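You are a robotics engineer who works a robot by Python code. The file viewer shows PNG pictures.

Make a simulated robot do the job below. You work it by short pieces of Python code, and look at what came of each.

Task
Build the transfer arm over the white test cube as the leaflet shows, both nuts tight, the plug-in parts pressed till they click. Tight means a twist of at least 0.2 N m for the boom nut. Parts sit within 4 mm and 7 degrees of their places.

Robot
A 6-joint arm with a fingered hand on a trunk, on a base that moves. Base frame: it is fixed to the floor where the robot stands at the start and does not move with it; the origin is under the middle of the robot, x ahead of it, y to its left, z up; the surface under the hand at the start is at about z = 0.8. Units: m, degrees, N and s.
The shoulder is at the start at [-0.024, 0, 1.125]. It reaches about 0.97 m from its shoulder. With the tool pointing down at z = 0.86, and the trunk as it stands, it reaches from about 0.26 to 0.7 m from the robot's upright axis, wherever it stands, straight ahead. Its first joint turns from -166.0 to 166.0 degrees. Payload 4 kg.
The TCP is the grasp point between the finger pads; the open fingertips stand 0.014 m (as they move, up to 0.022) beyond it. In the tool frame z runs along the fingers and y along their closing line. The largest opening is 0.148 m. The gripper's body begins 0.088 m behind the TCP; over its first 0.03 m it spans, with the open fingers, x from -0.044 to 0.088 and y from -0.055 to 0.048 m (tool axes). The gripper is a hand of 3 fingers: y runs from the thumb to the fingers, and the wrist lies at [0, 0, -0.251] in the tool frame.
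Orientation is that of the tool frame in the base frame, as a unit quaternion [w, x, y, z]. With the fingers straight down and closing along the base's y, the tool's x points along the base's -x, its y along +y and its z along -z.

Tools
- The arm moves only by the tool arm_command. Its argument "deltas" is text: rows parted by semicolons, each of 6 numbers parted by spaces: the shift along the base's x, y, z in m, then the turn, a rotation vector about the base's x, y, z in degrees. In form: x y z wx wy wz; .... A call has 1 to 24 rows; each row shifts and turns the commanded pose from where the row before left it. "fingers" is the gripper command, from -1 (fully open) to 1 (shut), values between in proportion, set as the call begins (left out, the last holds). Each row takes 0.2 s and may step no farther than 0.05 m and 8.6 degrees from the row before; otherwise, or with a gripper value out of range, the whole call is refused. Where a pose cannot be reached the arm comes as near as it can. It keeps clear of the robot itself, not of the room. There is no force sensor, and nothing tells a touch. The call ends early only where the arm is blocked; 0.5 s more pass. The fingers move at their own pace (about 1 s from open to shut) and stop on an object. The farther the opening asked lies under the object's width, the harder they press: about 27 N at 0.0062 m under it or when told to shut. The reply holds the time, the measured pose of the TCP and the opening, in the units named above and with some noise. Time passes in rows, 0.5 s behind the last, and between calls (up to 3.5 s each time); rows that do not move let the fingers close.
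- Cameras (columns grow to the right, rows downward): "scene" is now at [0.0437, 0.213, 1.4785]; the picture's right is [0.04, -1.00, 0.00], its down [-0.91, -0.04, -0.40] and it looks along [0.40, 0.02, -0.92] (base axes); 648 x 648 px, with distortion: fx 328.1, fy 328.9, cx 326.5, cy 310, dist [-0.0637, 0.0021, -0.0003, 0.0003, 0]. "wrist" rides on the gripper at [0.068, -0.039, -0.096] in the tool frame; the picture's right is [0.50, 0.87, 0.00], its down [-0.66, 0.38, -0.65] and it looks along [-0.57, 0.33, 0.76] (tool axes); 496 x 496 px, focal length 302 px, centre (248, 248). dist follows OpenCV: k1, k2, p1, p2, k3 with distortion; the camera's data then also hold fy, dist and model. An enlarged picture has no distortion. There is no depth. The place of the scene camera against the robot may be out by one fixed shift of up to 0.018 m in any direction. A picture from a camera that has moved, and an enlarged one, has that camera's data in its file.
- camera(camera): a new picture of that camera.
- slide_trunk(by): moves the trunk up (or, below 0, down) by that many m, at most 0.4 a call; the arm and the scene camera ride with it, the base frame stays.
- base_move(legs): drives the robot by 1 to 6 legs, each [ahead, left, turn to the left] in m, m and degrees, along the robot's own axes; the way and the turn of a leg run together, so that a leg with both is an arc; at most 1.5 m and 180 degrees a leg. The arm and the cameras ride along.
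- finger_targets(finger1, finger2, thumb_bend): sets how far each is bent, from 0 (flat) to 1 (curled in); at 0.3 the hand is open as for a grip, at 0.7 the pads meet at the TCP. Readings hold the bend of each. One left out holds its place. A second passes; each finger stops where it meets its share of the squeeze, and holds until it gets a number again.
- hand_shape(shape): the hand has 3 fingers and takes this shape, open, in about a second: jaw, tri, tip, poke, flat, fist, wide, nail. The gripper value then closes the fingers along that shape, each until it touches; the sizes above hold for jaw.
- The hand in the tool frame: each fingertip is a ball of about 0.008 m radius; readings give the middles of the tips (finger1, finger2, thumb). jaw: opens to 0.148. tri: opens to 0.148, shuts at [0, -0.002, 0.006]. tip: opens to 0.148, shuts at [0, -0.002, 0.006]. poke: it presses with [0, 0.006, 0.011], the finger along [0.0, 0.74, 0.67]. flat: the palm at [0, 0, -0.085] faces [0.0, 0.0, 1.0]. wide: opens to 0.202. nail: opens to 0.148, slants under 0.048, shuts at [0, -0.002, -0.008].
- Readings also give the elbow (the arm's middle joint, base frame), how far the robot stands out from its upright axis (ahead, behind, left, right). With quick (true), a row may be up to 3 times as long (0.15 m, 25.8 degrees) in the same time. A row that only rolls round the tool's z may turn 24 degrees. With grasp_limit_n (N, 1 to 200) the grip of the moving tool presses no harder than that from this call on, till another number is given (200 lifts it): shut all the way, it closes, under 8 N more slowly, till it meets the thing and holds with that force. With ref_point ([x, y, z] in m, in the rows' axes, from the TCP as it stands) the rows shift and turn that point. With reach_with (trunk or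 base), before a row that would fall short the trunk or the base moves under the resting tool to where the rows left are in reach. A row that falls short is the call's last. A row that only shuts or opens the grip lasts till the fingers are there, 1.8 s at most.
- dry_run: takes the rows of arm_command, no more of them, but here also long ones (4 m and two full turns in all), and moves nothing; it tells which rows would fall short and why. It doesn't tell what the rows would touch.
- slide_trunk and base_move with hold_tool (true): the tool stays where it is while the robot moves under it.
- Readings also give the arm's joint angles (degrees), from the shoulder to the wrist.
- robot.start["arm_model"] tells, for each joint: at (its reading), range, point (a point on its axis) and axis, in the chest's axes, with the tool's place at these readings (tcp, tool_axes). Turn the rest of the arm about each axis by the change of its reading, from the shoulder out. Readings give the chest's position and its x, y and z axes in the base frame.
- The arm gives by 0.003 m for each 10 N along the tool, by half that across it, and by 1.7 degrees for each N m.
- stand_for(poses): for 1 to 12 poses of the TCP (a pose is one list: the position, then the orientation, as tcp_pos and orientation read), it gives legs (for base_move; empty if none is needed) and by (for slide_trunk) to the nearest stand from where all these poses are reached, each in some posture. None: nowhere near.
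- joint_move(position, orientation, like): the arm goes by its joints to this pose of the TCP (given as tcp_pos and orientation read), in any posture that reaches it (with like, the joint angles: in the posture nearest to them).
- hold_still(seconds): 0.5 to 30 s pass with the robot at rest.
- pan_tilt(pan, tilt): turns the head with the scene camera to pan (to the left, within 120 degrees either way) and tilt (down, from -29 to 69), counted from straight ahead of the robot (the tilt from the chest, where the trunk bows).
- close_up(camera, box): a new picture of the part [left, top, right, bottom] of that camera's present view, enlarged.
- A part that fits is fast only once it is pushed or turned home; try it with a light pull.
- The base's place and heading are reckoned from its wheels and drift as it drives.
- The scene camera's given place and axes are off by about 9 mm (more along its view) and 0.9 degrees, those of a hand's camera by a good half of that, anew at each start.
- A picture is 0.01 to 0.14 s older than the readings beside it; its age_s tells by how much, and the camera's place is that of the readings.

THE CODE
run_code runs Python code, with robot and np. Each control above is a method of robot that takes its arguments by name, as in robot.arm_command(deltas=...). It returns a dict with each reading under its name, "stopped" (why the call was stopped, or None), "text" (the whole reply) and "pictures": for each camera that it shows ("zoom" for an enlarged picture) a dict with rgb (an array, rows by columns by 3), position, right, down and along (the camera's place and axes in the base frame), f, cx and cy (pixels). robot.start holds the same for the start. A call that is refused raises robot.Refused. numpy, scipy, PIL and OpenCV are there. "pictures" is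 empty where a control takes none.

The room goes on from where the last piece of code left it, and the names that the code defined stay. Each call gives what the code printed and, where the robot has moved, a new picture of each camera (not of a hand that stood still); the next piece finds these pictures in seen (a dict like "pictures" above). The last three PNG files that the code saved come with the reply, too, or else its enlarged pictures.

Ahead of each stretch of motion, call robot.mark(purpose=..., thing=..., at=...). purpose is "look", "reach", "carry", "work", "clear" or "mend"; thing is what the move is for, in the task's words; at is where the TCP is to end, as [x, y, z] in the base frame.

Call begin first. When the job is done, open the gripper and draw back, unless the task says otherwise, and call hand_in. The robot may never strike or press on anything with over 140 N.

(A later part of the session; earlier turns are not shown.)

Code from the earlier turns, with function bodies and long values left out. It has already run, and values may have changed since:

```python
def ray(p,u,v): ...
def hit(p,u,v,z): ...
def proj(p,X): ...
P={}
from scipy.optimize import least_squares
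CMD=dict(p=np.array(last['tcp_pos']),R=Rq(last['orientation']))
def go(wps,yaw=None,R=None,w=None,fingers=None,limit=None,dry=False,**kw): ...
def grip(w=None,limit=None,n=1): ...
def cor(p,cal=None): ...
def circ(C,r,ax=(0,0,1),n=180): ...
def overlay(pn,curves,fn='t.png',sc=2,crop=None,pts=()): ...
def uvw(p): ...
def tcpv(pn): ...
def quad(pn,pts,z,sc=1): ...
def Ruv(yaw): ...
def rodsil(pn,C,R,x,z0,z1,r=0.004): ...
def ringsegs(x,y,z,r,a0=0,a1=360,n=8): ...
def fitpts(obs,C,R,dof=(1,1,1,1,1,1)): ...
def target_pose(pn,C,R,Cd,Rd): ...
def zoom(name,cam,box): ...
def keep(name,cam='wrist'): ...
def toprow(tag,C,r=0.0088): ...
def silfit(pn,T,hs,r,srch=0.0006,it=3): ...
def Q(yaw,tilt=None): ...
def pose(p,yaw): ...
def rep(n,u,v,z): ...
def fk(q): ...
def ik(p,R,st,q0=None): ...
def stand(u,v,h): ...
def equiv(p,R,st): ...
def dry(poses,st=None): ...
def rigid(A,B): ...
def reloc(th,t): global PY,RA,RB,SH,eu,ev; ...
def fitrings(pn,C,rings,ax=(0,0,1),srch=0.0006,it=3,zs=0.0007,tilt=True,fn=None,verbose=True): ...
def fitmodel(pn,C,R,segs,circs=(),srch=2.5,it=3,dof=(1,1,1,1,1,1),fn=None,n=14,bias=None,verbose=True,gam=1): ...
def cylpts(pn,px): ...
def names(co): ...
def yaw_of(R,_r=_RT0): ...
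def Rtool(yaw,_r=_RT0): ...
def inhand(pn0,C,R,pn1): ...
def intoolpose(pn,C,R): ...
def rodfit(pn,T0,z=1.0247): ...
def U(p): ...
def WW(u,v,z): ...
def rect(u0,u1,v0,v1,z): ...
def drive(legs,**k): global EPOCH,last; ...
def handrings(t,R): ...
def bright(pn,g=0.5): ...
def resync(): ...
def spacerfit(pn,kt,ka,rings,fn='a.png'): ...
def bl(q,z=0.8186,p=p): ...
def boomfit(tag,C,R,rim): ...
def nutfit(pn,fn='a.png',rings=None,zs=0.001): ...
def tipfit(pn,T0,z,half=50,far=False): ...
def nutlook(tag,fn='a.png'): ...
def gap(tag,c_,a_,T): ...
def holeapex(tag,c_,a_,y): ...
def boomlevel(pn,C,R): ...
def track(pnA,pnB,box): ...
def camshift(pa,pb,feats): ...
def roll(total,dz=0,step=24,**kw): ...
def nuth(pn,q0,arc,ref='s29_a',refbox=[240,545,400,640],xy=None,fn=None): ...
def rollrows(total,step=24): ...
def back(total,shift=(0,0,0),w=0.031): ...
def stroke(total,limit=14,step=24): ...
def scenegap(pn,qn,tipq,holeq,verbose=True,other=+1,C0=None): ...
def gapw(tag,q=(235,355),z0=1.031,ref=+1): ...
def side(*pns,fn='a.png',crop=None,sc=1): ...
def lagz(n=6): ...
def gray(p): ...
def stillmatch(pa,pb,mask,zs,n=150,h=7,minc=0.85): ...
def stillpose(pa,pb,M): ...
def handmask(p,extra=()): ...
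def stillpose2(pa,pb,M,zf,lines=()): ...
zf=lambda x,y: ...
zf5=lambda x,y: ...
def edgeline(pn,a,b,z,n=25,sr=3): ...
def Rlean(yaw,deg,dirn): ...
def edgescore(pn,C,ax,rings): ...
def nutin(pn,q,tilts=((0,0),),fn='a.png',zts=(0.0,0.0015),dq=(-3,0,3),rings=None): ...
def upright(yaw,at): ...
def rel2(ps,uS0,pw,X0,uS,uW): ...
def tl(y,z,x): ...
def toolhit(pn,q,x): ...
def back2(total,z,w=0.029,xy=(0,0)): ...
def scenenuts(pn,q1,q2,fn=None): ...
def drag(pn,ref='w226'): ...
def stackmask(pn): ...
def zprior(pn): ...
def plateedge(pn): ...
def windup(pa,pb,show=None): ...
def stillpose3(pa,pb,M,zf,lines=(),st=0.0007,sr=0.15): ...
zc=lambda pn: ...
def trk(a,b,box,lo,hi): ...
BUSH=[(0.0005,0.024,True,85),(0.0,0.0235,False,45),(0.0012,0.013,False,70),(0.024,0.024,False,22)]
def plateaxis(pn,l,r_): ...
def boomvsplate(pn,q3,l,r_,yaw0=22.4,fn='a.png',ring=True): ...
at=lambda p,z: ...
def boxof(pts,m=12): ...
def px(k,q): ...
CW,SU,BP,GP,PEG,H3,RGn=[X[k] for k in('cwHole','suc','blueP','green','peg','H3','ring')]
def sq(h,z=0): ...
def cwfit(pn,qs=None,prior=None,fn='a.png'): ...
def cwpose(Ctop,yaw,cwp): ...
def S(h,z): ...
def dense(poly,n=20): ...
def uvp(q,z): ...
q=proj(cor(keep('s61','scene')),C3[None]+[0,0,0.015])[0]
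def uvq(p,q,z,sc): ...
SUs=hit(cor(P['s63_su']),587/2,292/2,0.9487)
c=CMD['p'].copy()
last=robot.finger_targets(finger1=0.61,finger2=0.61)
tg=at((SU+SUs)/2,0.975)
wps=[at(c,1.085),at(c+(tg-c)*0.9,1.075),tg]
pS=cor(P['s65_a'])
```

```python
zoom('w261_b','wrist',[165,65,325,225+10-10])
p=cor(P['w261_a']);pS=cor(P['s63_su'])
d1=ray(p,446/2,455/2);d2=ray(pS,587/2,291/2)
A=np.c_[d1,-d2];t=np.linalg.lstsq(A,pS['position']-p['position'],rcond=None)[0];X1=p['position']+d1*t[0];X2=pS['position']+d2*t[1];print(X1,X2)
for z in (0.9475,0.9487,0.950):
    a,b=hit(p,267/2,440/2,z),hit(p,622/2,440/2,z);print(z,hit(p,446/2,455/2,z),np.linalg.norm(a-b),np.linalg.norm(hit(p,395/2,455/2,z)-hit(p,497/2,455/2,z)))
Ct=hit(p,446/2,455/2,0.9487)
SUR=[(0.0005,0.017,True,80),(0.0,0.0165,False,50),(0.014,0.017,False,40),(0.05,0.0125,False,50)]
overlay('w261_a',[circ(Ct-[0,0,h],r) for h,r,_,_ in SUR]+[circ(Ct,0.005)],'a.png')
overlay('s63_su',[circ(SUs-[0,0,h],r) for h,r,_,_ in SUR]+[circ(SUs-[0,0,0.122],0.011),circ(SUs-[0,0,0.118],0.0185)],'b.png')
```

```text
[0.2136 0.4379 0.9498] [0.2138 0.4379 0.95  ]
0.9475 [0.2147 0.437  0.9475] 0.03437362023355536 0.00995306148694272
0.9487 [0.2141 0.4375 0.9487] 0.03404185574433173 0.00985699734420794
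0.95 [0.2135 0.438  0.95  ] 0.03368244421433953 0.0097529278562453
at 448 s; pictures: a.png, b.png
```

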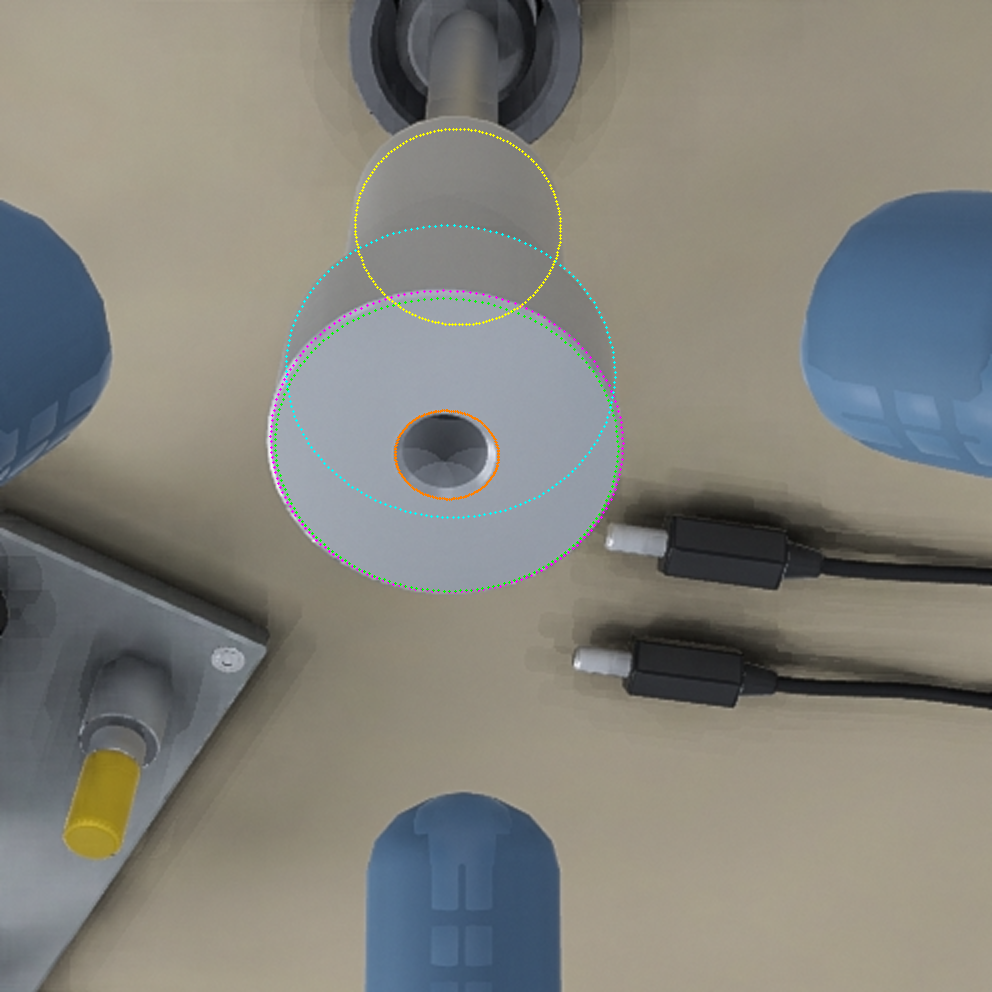

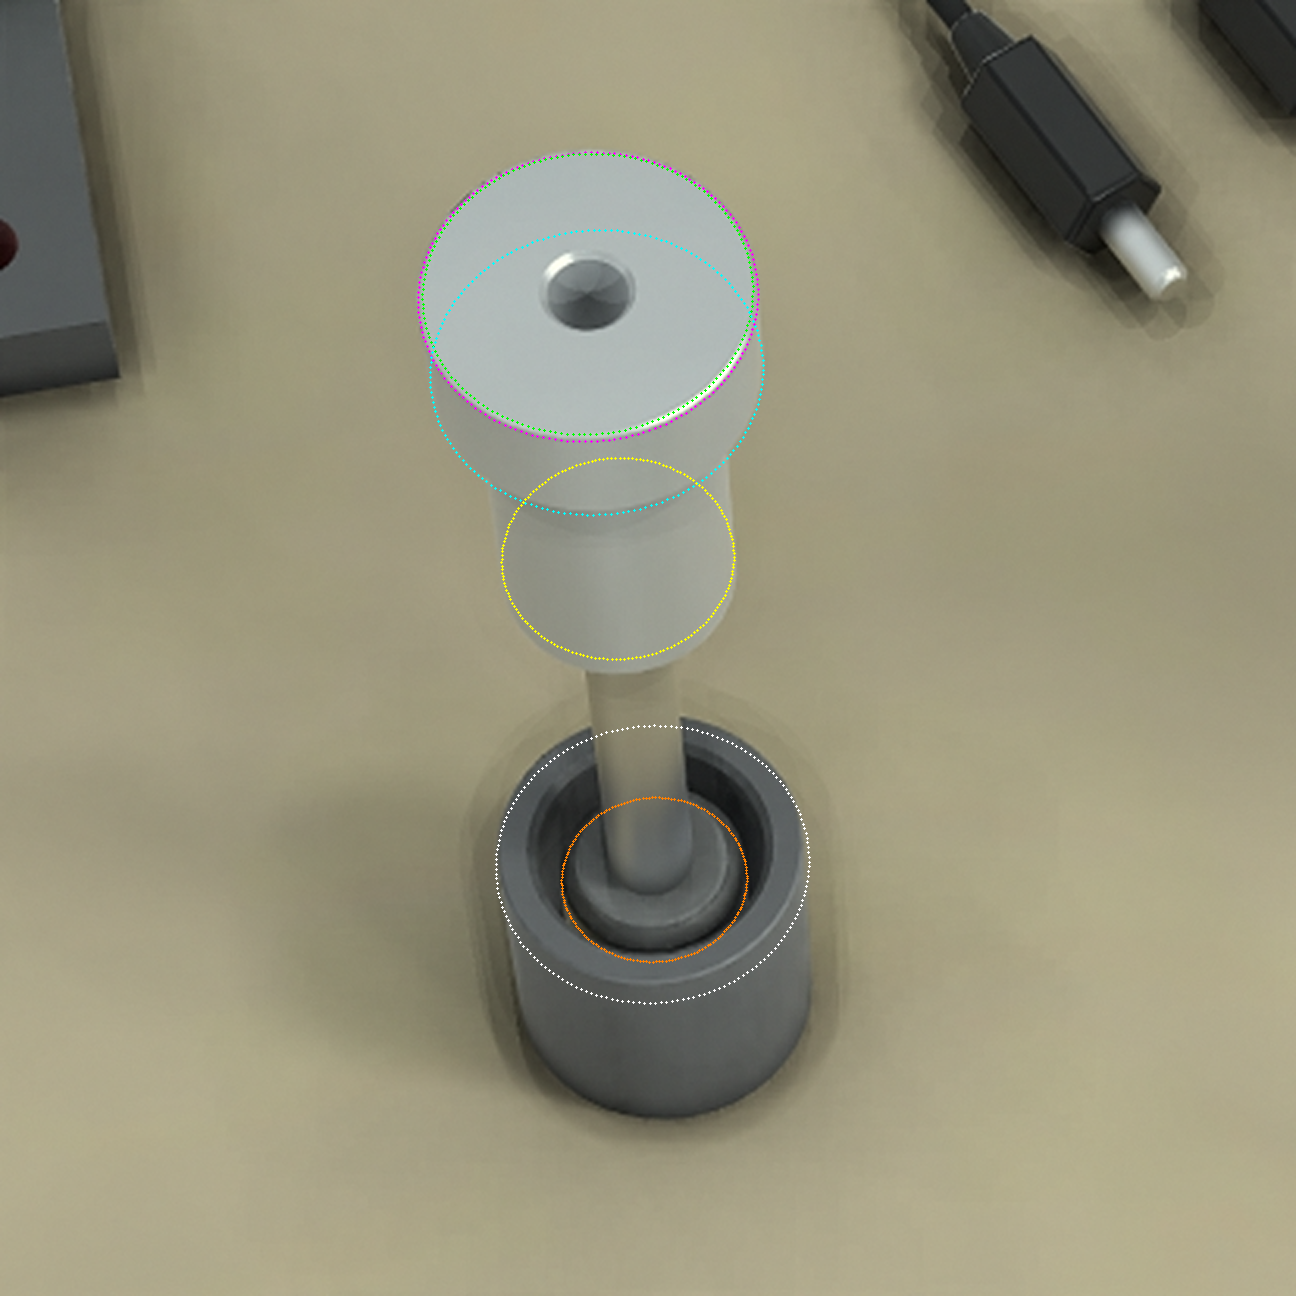

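```python
SUR=[(0.0005,0.017,True,80),(0.0005,0.017,False,50),(0.014,0.017,False,40),(0.053,0.0125,False,50)]
Cs,ax=fitrings('w261_a',Ct,SUR,tilt=False,zs=0.0007)
off=tcpv('w261_a')-CMD['p'];print(off)
tg=Cs+[0,0,0.0012]-off
go([tg+[0,0,0.008],tg],vmax=0.01,v0=0.008,v1=0.004,rad=0.005)
grip(limit=14)
zoom('w262_a','wrist',[150,70,350,270])
def sufit(pn,prior,fn='a.png',rings=None,zs=0.0008):
    Rt=P[pn]['Rt'];T=tcpv(pn);c,a=fitrings(pn,T+Rt.apply(prior[0]),rings or SUR,ax=Rt.apply(prior[1]),srch=0.0008,it=4,zs=zs,fn=fn,verbose=False)
    ct,a_=Rt.inv().apply(c-T),Rt.inv().apply(a);print('in tool',np.round(ct*1e3,2),np.round(np.degrees(a_[:2]),2),'top',c,'lean',np.round(np.degrees(a[:2]),2),'score %.2f'%edgescore(pn,c,a,rings or SUR));return c,a,(ct,a_)
c_,a_,sup=sufit('w262_a',(np.array([0,0,0.0012]),np.array([0,0,-1.])))
```

```text
C [0.2134 0.4377 0.9499] tilt [ 0. -0.] mad px 0.61 bottom [0.2134 0.4377 0.8969]
[ 0.0004  0.0003 -0.0011]
tcp [0.2144 0.4387 0.9482] err mm [ 1.4  1.3 -4. ] yaw -66.08 tilt [-0.22 -0.13] roterr [-0.13  0.22 -0.08] w 0.0653 stopped None
tcp [0.2143 0.4386 0.948 ] err mm [ 1.3  1.2 -4.2] yaw -66.08 tilt [-0.22 -0.13] roterr [-0.13  0.22 -0.08] w 0.0298 stopped None
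tips [[0.0178, 0.0106, 0.0043], [-0.0193, 0.0114, 0.0059], [0.0005, -0.0229, 0.0058]] bend [0.63, 0.63, 0.62]
in tool [ 0.35 -1.13  0.49] [ 0.06 -0.96] top [0.2122 0.4377 0.9502] lean [-0.81 -0.15] score 0.44
at 451 s; pictures: scene, wrist, a.png
```

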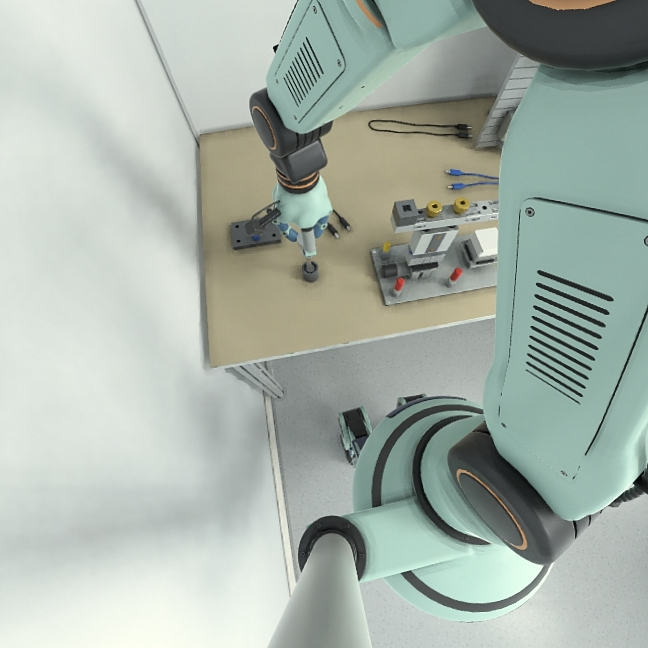

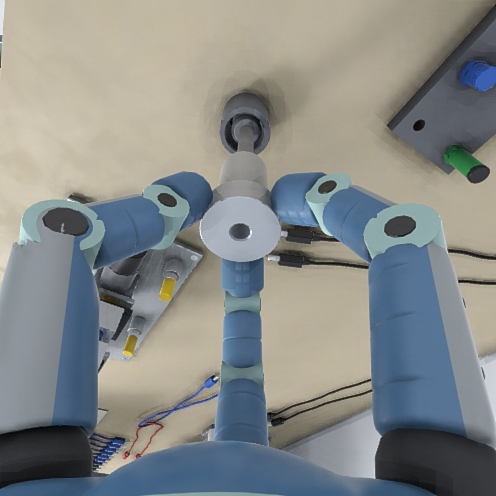

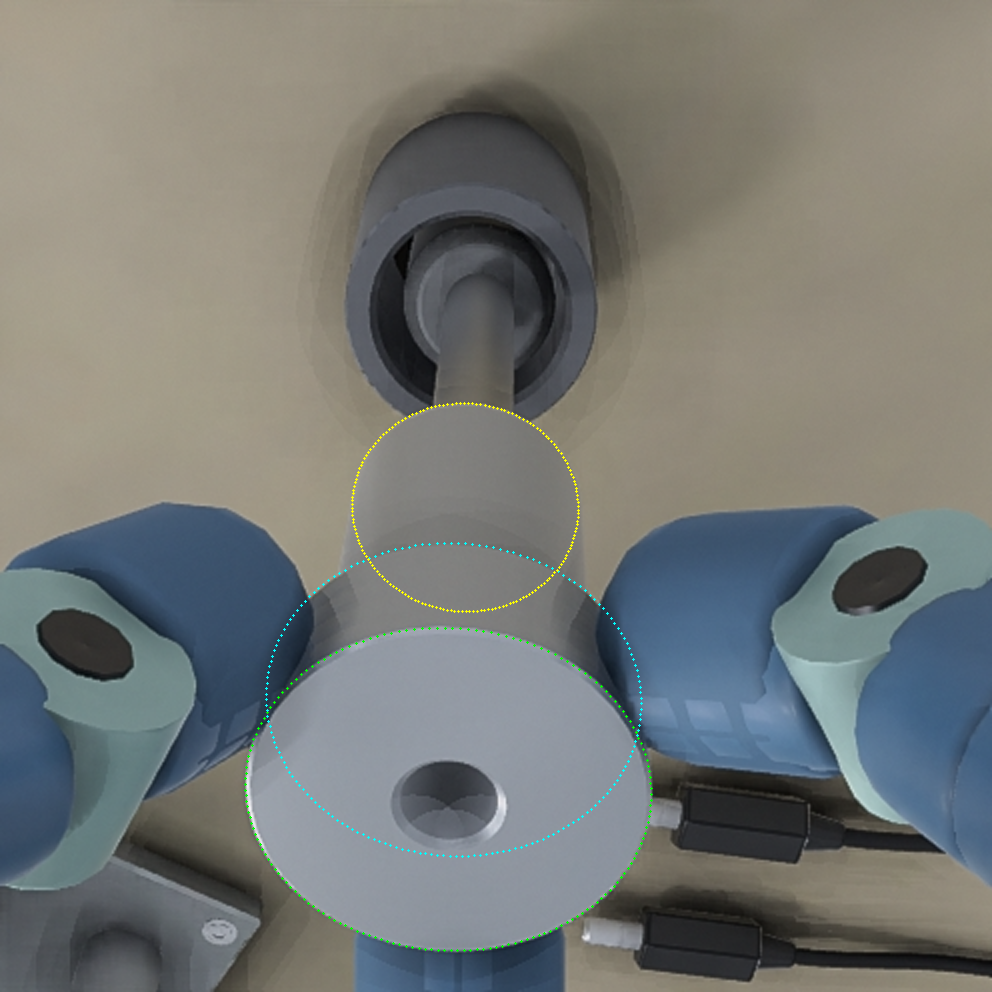

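```python
c=CMD['p'].copy()
robot.mark(purpose='carry',thing='suction cup',at=at(RGn,1.049).tolist())
go([c+[0,0,0.055]],vmax=0.012,v0=0.003,acc=0.003,v1=0.01)
zoom('w263_a','wrist',[150,70,350,270])
c_,a_,sup=sufit('w263_a',sup)
zoom('s66_a','scene',[255,190,365,300]);side('s66_a',fn='b.png',sc=2)
```

```text
tcp [0.2132 0.4377 1.0043] err mm [ 0.2  0.3 -2.9] yaw -66.08 tilt [-0.22 -0.13] roterr [-0.13  0.22 -0.08] w 0.0302 stopped None
in tool [ 0.26 -0.81  0.43] [-0.08 -0.46] top [0.2125 0.4375 1.0056] lean [-0.16 -0.14] score 0.52
at 453 s; pictures: scene, wrist, a.png, b.png
```

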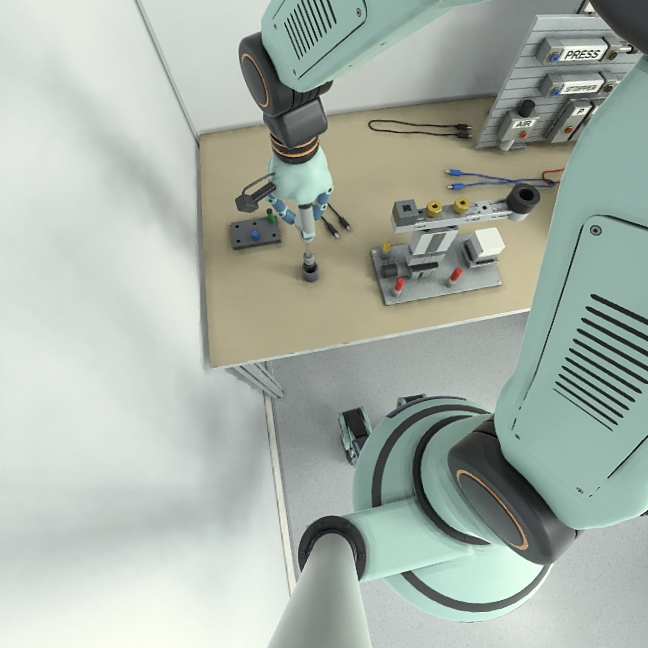

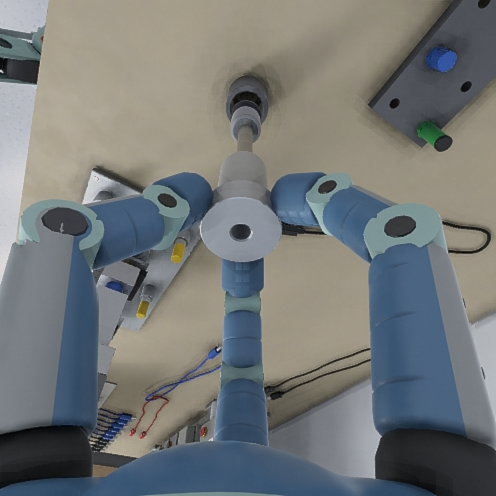

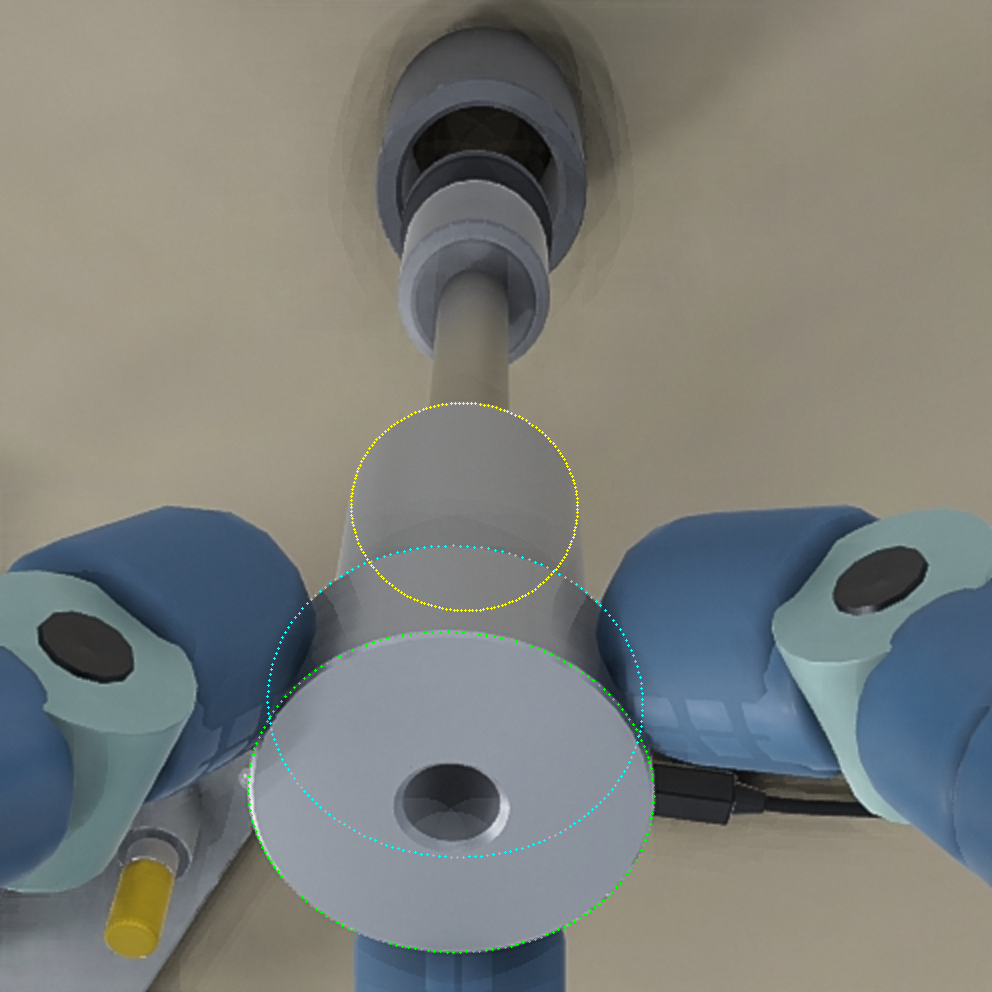

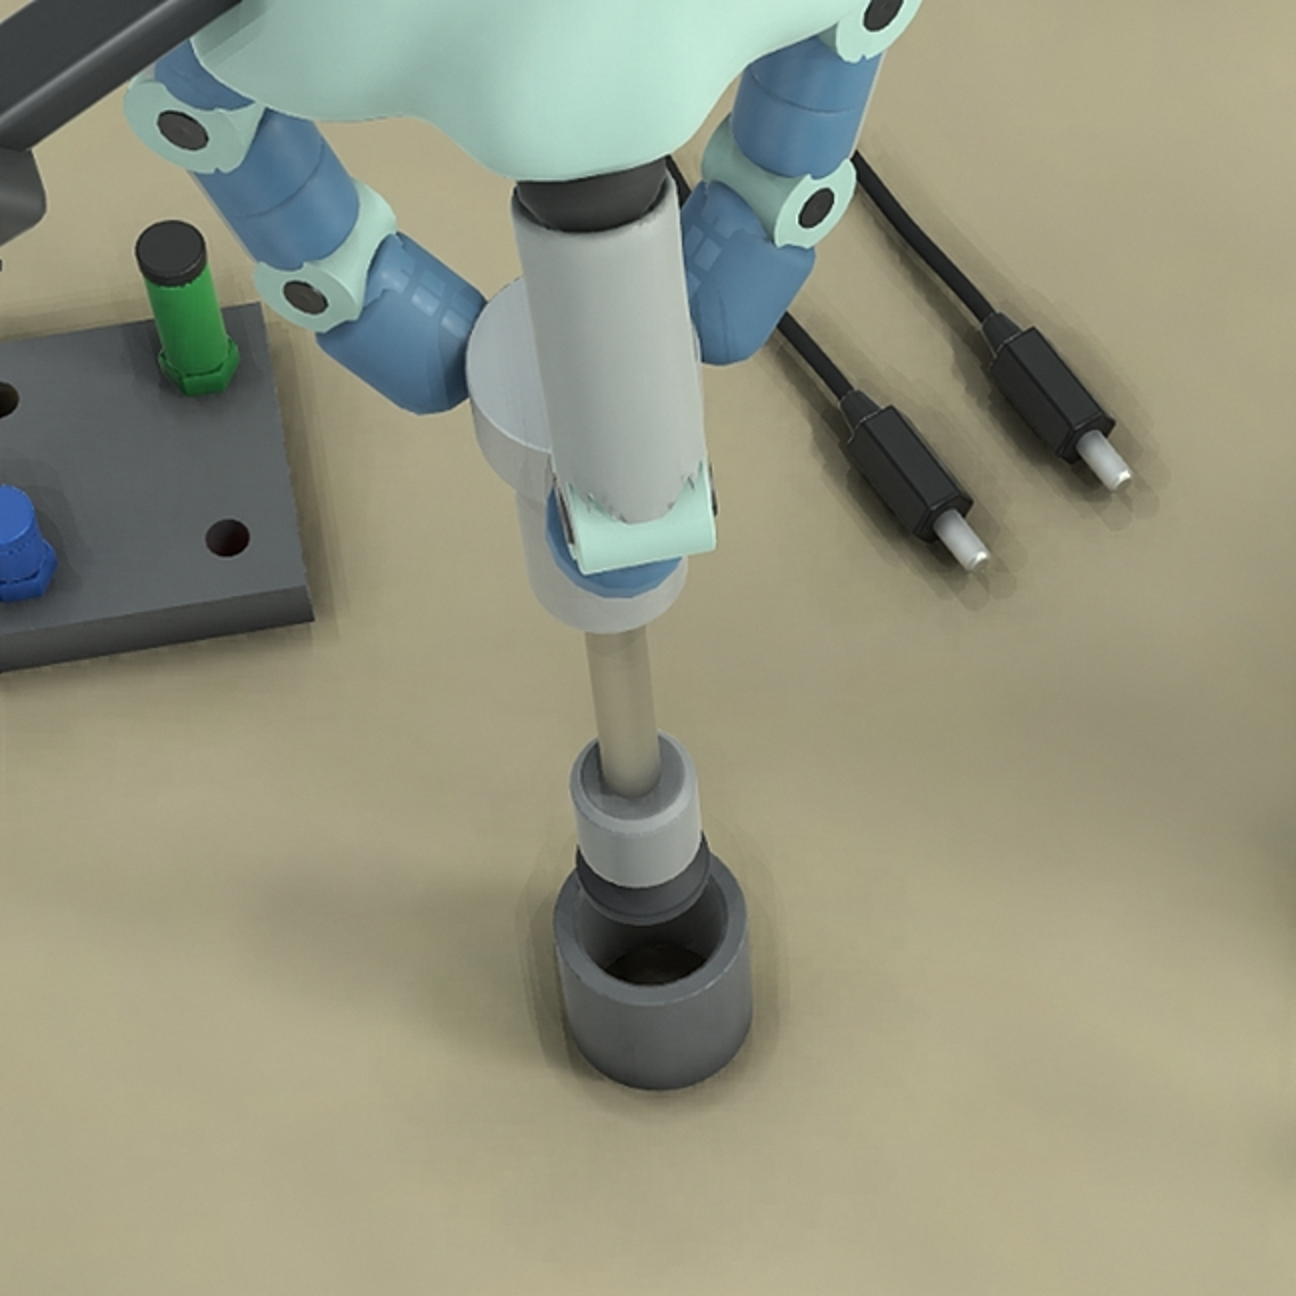

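```python
zoom('w263_b','wrist',[205,85,285,165])
overlay('w263_b',[circ(c_-a_*h,r,a_) for h,r in [(0.150,0.012),(0.140,0.0105),(0.1205,0.0105)]],'a.png')
overlay('s66_a',[circ(c_-a_*h,r,a_) for h,r in [(0.150,0.012),(0.140,0.0105),(0.1205,0.0105),(0.053,0.0125),(0.0005,0.017)]],'b.png')
zoom('s66_r','scene',[470,170,570,270]);pS=cor(P['s66_r'])
overlay('s66_r',[circ(at(RGn,1.0327),0.024),circ(at(RGn,1.0327),0.0142)],'c.png')
```

```text
at 453 s; pictures: a.png, b.png, c.png
```

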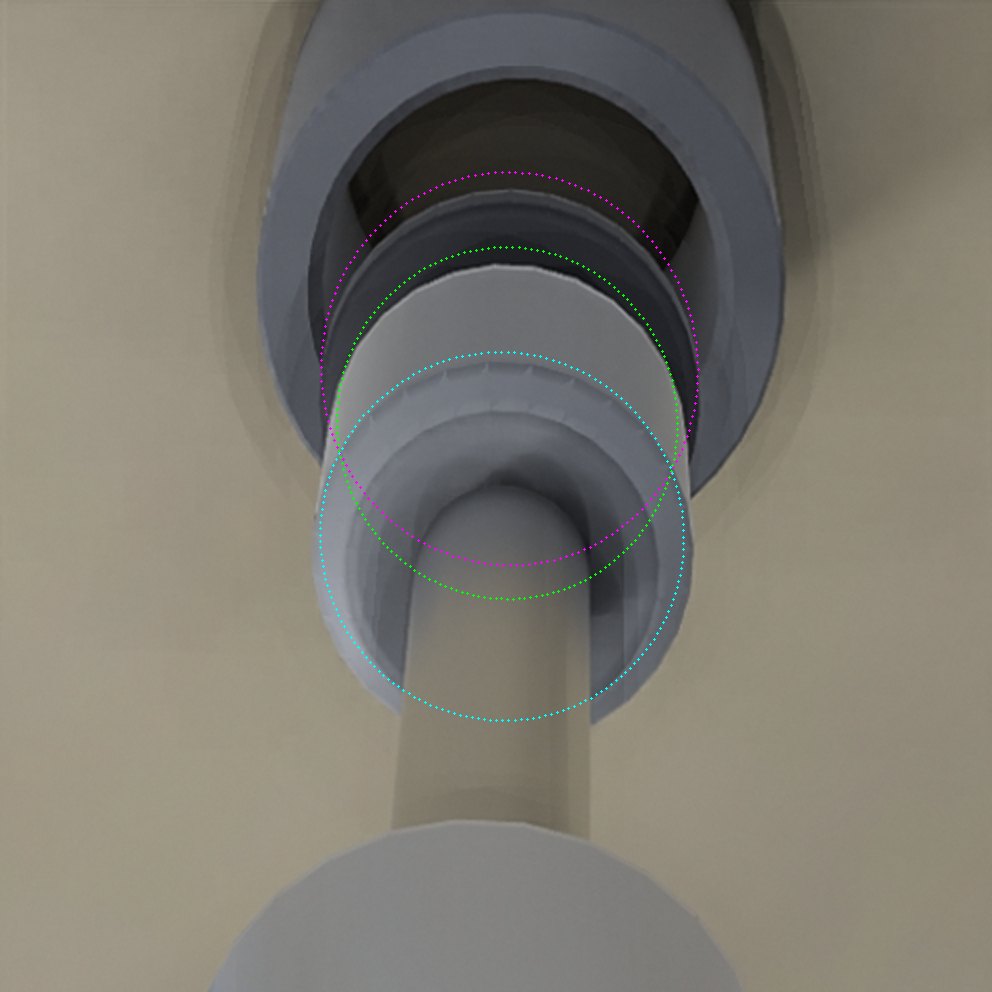

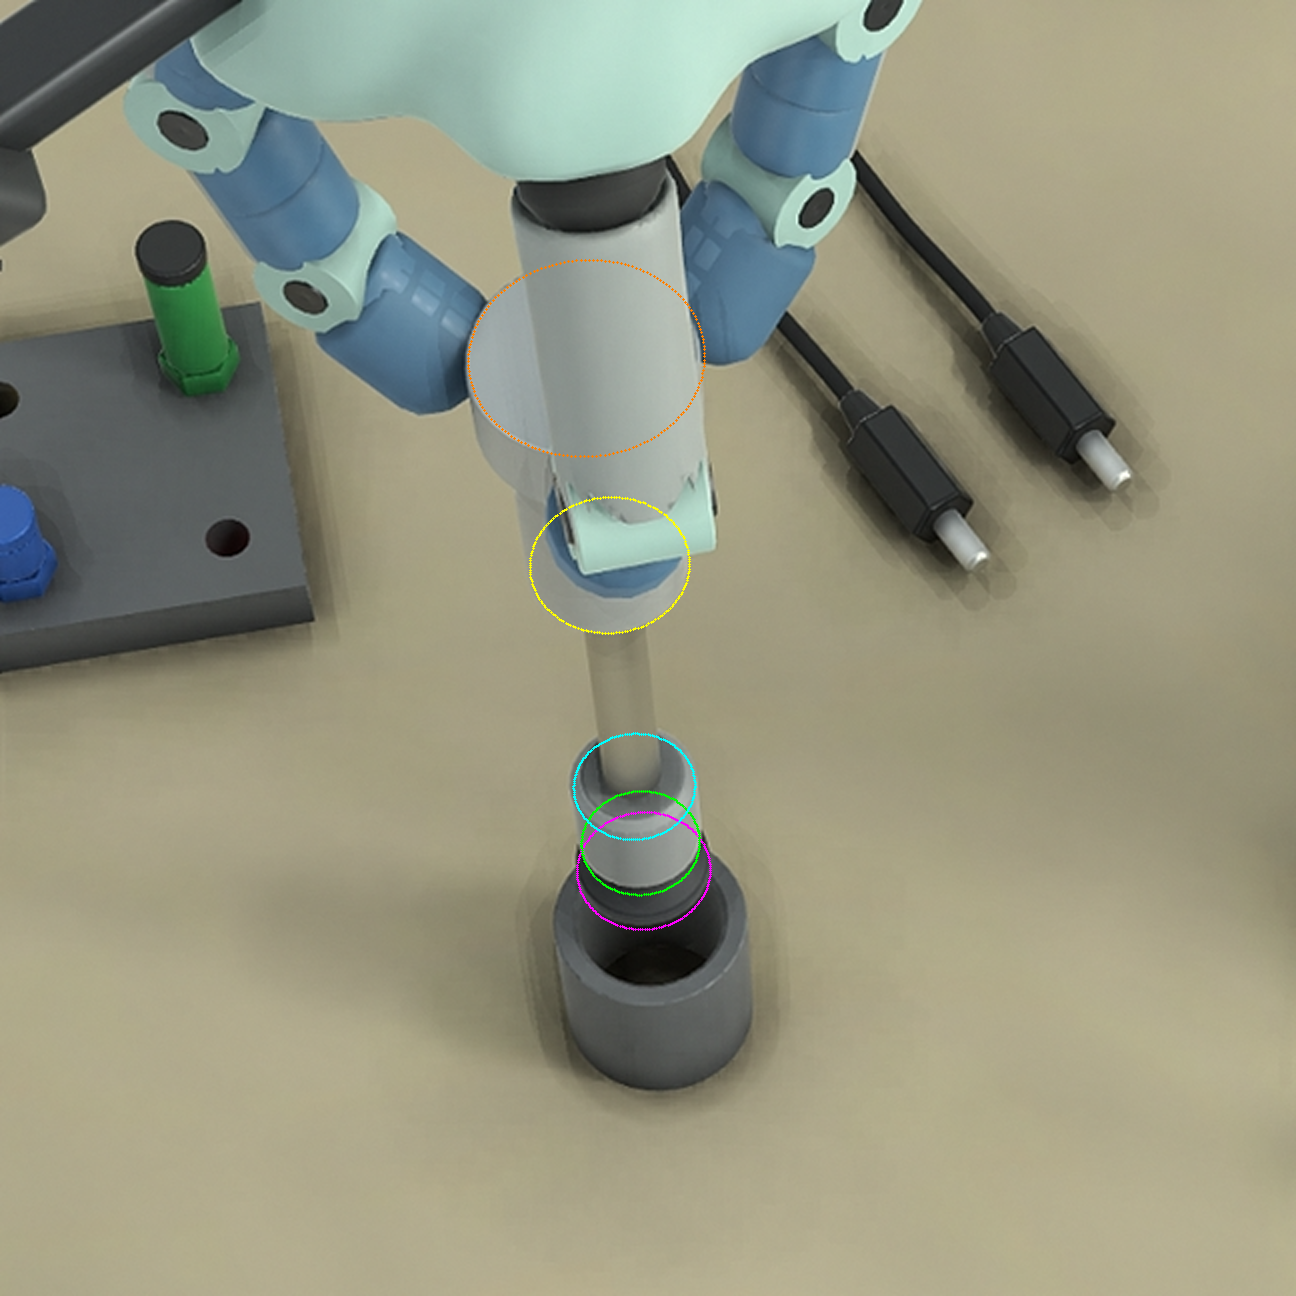

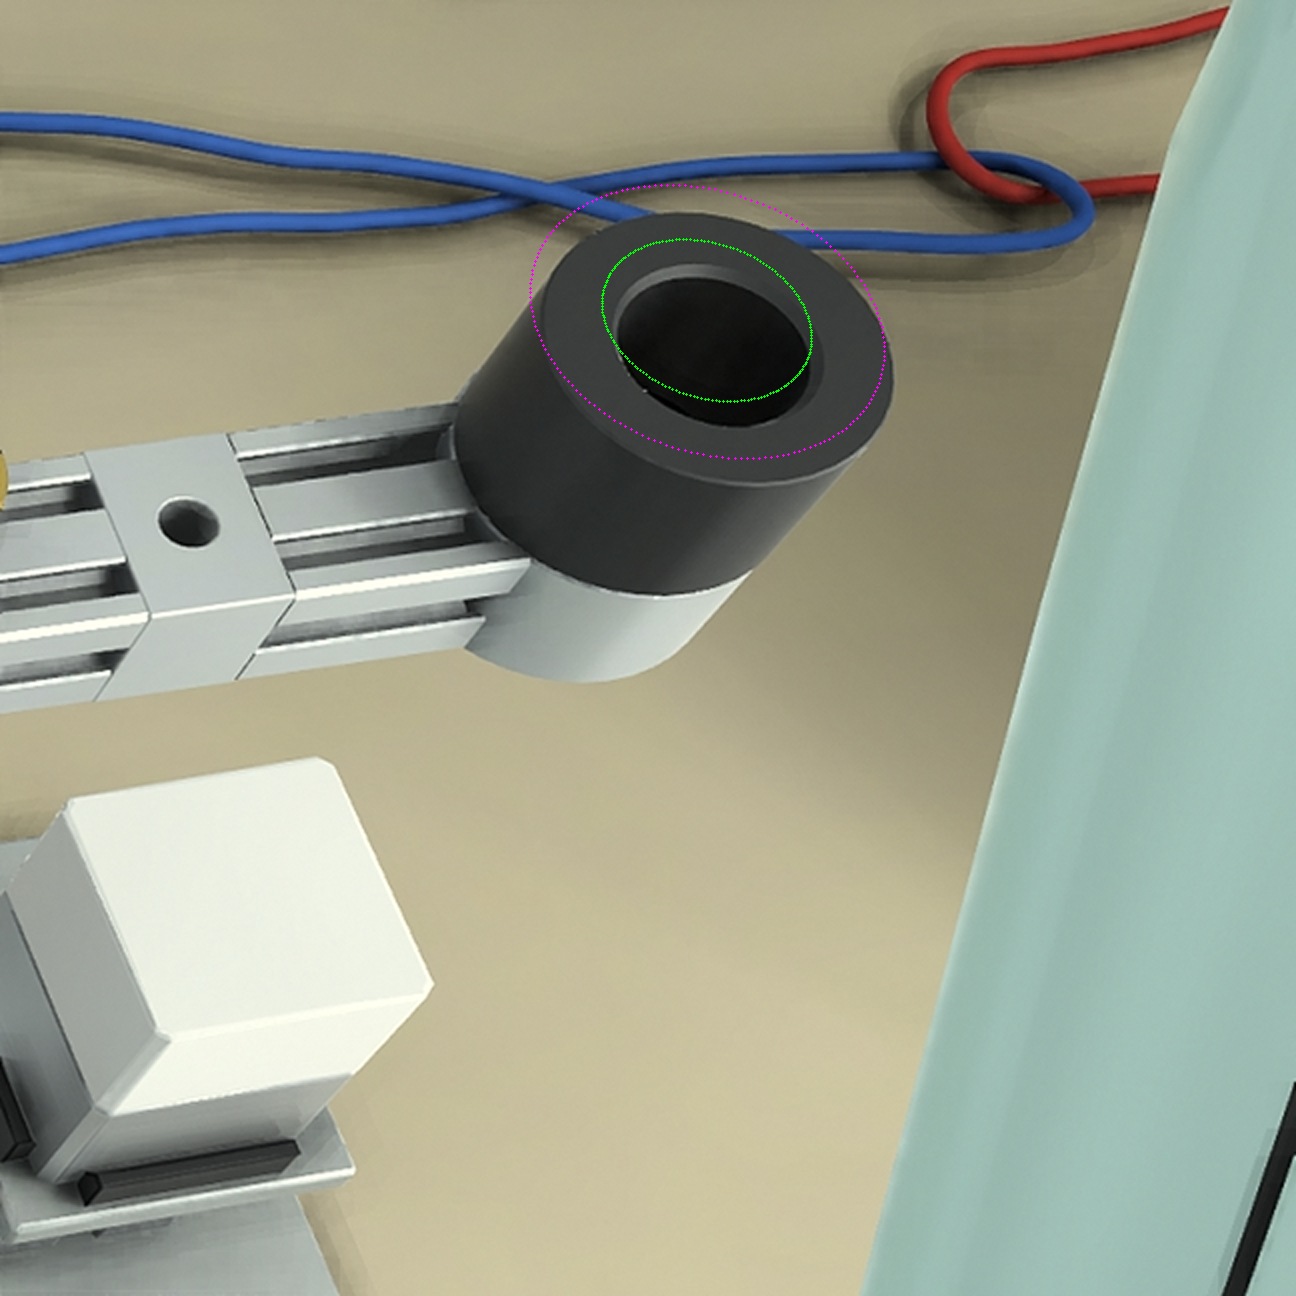

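```python
SUL=[(0.0005,0.017,True,80),(0.0005,0.017,False,50),(0.053,0.0125,False,50),(0.1365,0.0108,False,60)]
Bs=hit(pS,718/2,345/2,1.0327);print(Bs,uvw(Bs))
R_=Rtool(-96);c=CMD['p'].copy()
tip_t=sup[0]-sup[1]*0.1475;print(tip_t)
tg=at(Bs,1.0327+0.013)-R_.apply(tip_t)+[0,0,0.001];print(tg)
wps=[at(c,1.21),at(tg+(c-tg)*0.1,1.21),tg]
go(wps,R=R_,rad=[0.09,0.03],dry=True,vmax=0.035,acc=0.008,v0=0.012,v1=0.006)
```

```text
[0.3221 0.0784 1.0327] [ 0.1375 -0.0081  1.0327]
[0.0005 0.0004 0.1479]
[0.3216 0.078  1.1946]
19 every row is in reach
at 453 s; pictures: scene, wrist
```

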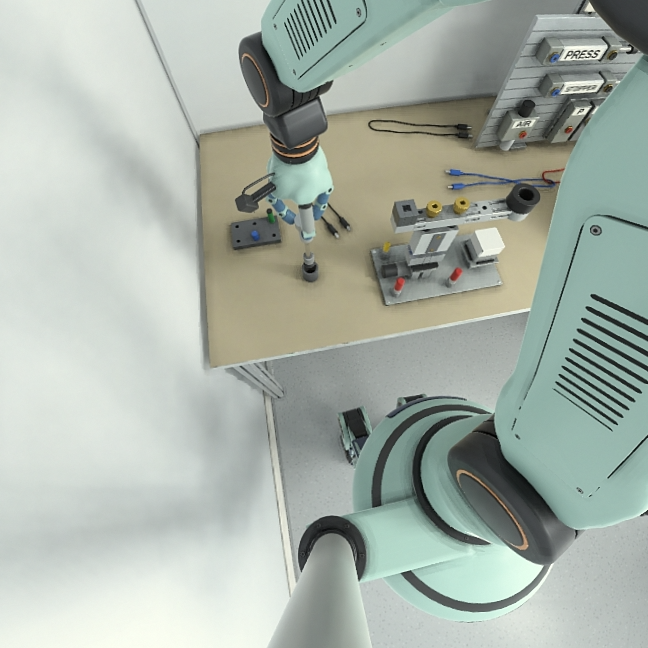

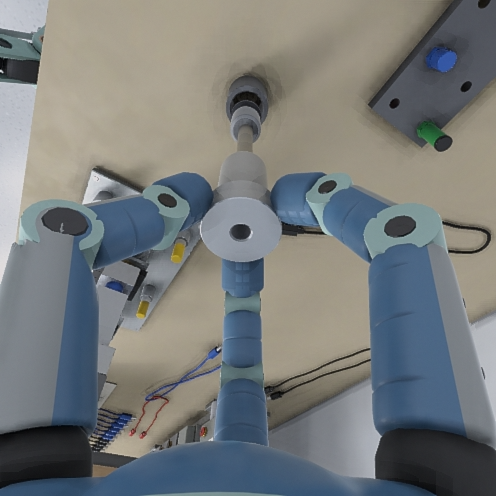

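```python
go(wps,R=R_,rad=[0.09,0.03],vmax=0.035,acc=0.008,v0=0.012,v1=0.006,rwin=(0.2,0.95))
zoom('w264_a','wrist',[150,70,350,270]);zoom('w264_b','wrist',[200,70,290,160]);zoom('w264_c','wrist',[140,0,350,210])
c_,a_,sup=sufit('w264_a',sup,rings=SUL,fn='a.png')
qq=proj(cor(keep('s67','scene')),Bs[None]+[0,0,0.01])[0];zoom('s67_a','scene',[int(v) for v in np.r_[qq-35,qq+35]])
side('w264_b',fn='b.png',sc=2);side('s67_a',fn='c.png',sc=1.5)
```

```text
tcp [0.3222 0.0761 1.1925] err mm [ 0.5 -1.9 -2.1] yaw -95.91 tilt [0.01 0.16] roterr [ 0.16 -0.01  0.09] w 0.0302 stopped None
in tool [-0.44 -0.15  1.28] [-0.21  0.04] top [0.3215 0.0767 1.1926] lean [-0.   -0.38] score 0.53
at 457 s; pictures: scene, wrist, a.png, b.png, c.png
```

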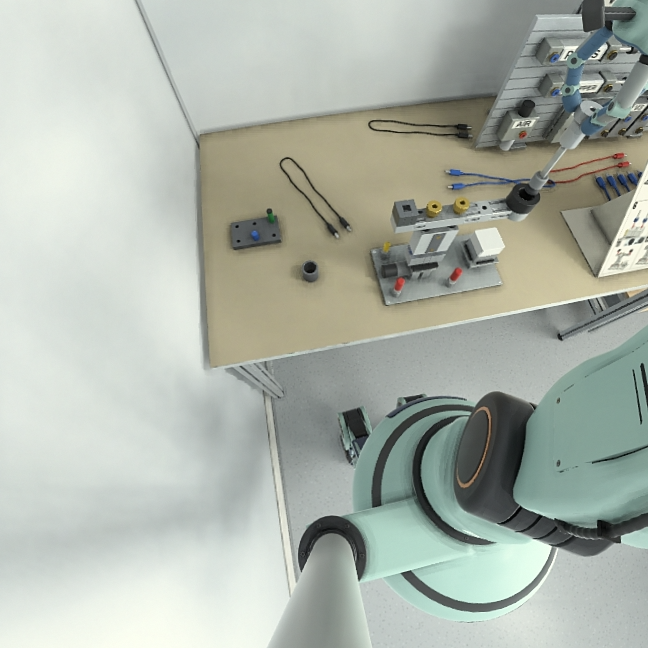

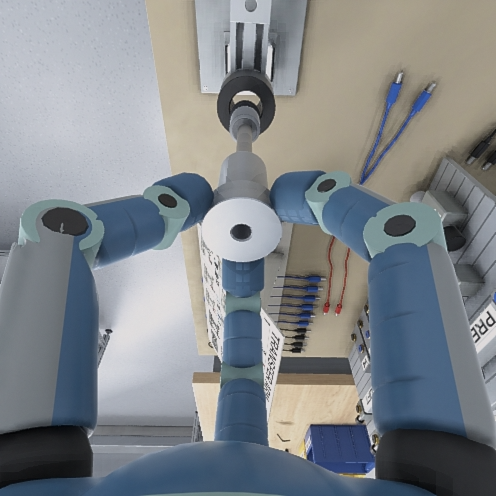

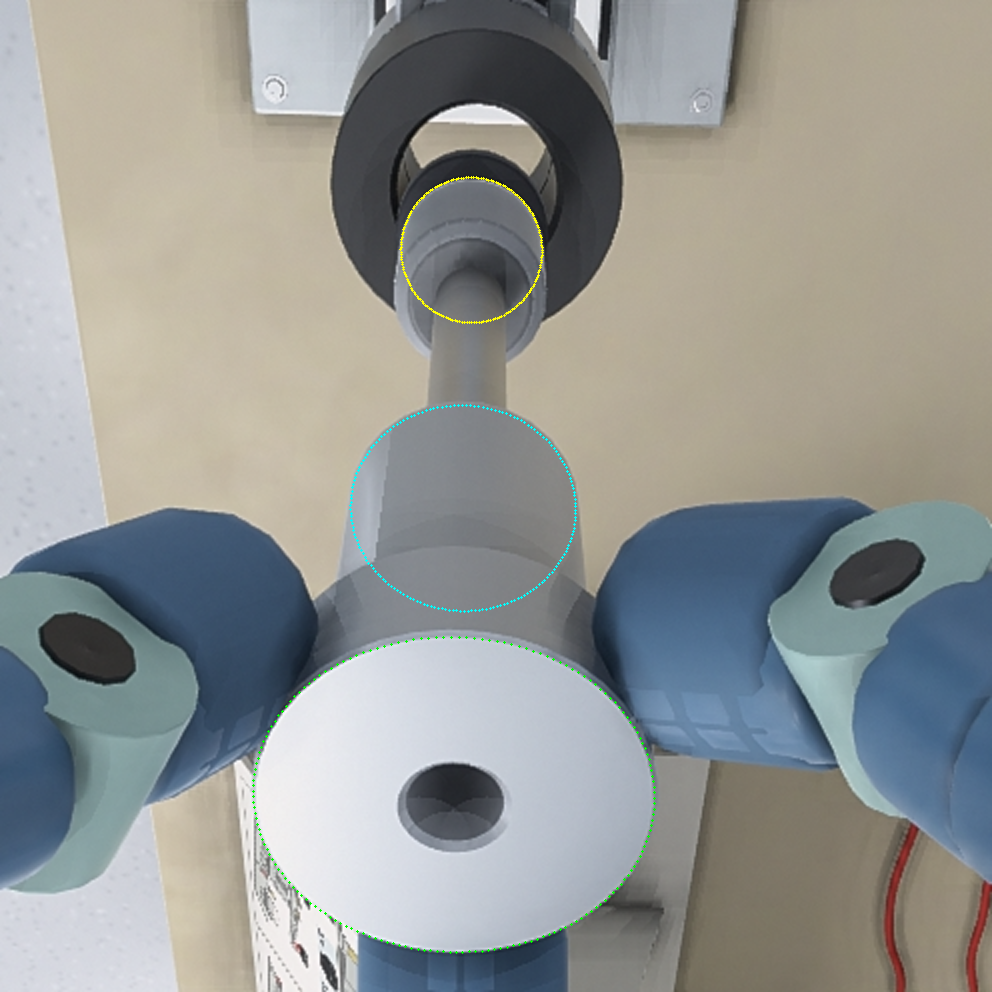

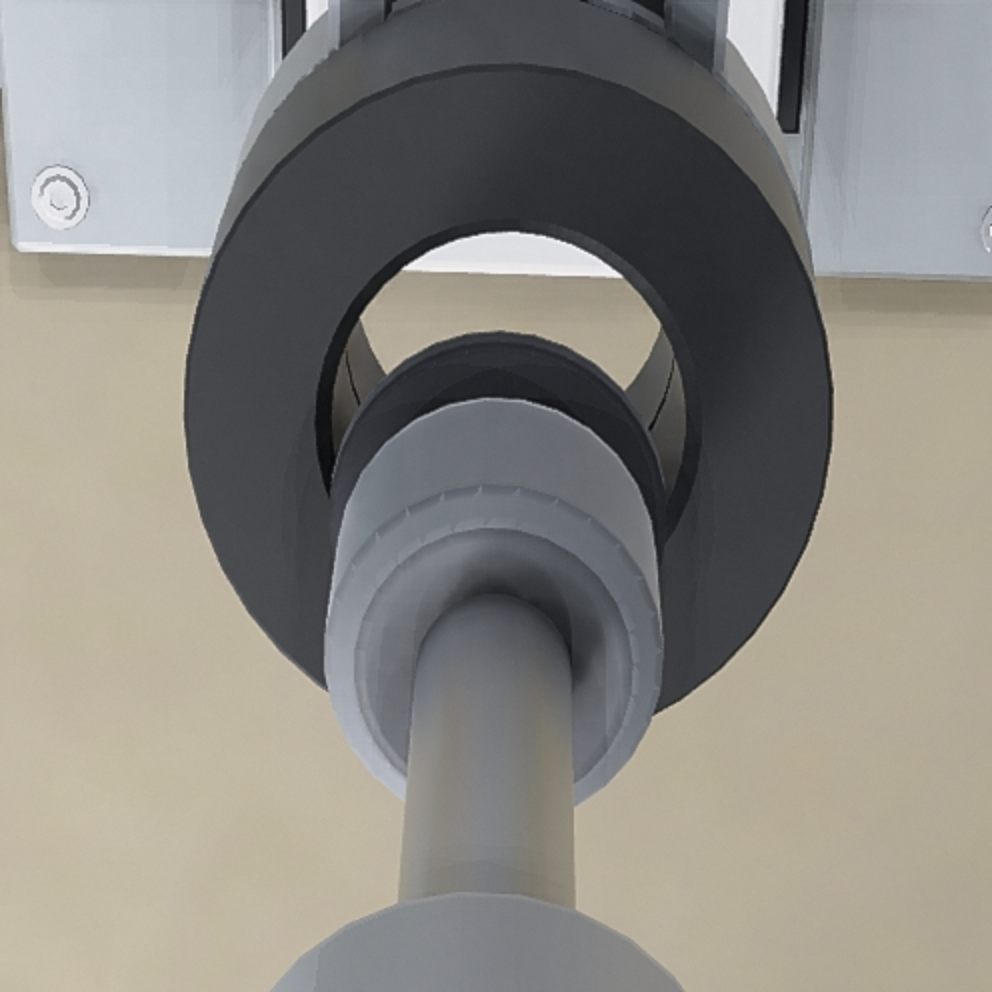

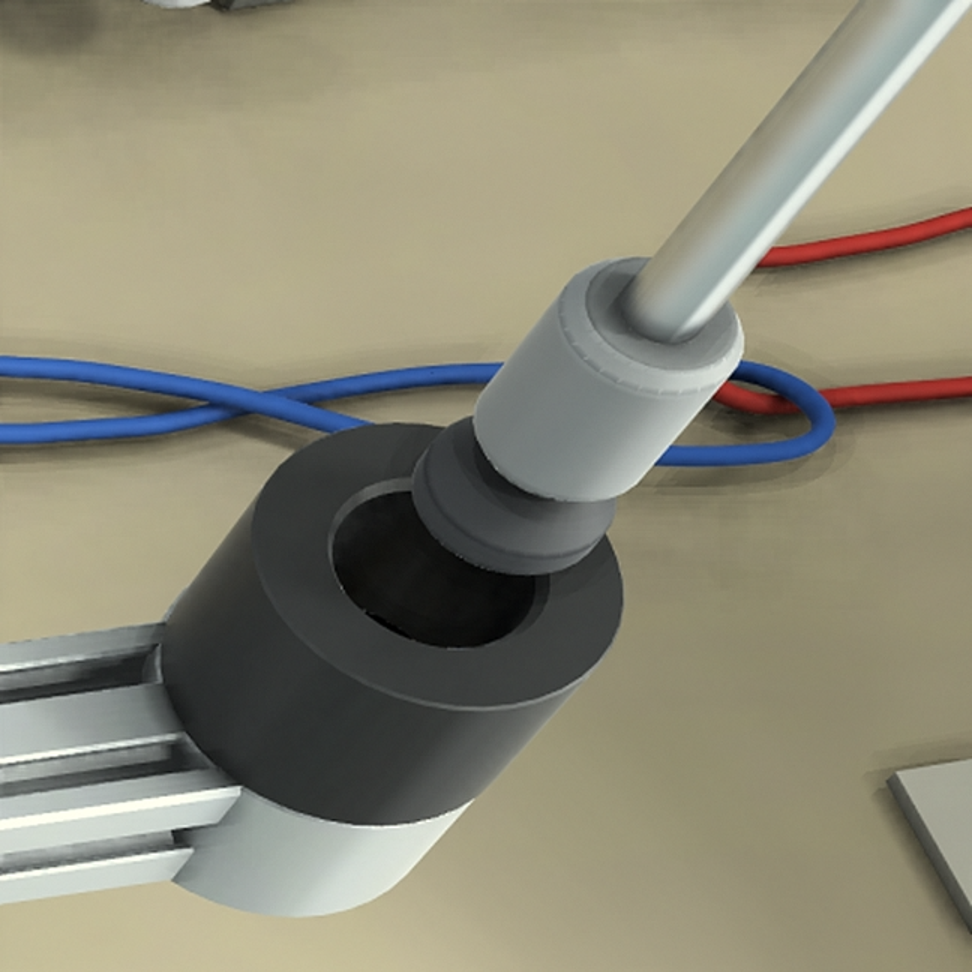

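```python
def rimfit(pn,pts,sc,z,r=None):
    p=cor(P[pn]);Q=np.array([hit(p,q[0]/sc,q[1]/sc,z)[:2] for q in pts])
    s=least_squares(lambda x:np.linalg.norm(Q-x[:2],axis=1)-(x[2] if r is None else r),np.r_[Q.mean(0),r or 0.01],x_scale=1e-3)
    return np.round(uvw(np.r_[s.x[:2],z])[:2]*1e3,2),round(s.x[2]*1e3,2),round(np.std(s.fun)*1e3,2)
bw=[(184,400),(833,400),(510,64),(260,625),(760,605),(328,690),(655,714),(300,145),(720,140)]
bs=[(253,530),(622,600),(400,422),(480,708),(305,643),(580,678),(300,450),(608,542)]
lw=[(500,331),(420,349),(360,405),(331,490),(580,352),(640,412),(668,490)]
ls=[(412,495),(440,545),(490,568),(540,575),(590,555),(611,520)]
for z in (1.0312,1.0322,1.0332):print(z,'bush wrist',rimfit('w264_b',bw,2,z),'scene',rimfit('s67_a',bs,1.5,z))
for z in (1.044,1.0455,1.047):print(z,'lip wrist',rimfit('w264_b',lw,2,z),rimfit('w264_b',lw,2,z,0.012),'scene',rimfit('s67_a',ls,1.5,z,0.0118))
print('axis',uvw(c_)*1e3,uvw(c_-a_*0.1475)*1e3)
side('w264_c',fn='a.png',sc=2)
```

```text
1.0312 bush wrist (array([136.73,  -8.25]), np.float64(23.96), np.float64(0.29)) scene (array([138.61,  -7.44]), np.float64(23.81), np.float64(0.1))
1.0322 bush wrist (array([136.44,  -8.25]), np.float64(23.87), np.float64(0.29)) scene (array([137.67,  -8.13]), np.float64(23.75), np.float64(0.1))
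1.0332 bush wrist (array([136.14,  -8.24]), np.float64(23.78), np.float64(0.29)) scene (array([136.73,  -8.82]), np.float64(23.7), np.float64(0.1))
1.044 lip wrist (array([138.78,  -8.79]), np.float64(12.12), np.float64(0.05)) (array([138.63,  -8.79]), np.float64(12.0), np.float64(0.07)) scene (array([139.96,  -9.4 ]), np.float64(11.8), np.float64(0.45))
1.0455 lip wrist (array([138.3 ,  -8.78]), np.float64(12.05), np.float64(0.05)) (array([138.24,  -8.78]), np.float64(12.0), np.float64(0.05)) scene (array([138.51, -10.42]), np.float64(11.8), np.float64(0.43))
1.047 lip wrist (array([137.83,  -8.77]), np.float64(11.98), np.float64(0.05)) (array([137.86,  -8.77]), np.float64(12.0), np.float64(0.05)) scene (array([137.07, -11.44]), np.float64(11.8), np.float64(0.42))
axis [ 138.8715   -9.3659 1192.6245] [ 137.9852   -8.9695 1045.1277]
at 457 s; pictures: a.png
```

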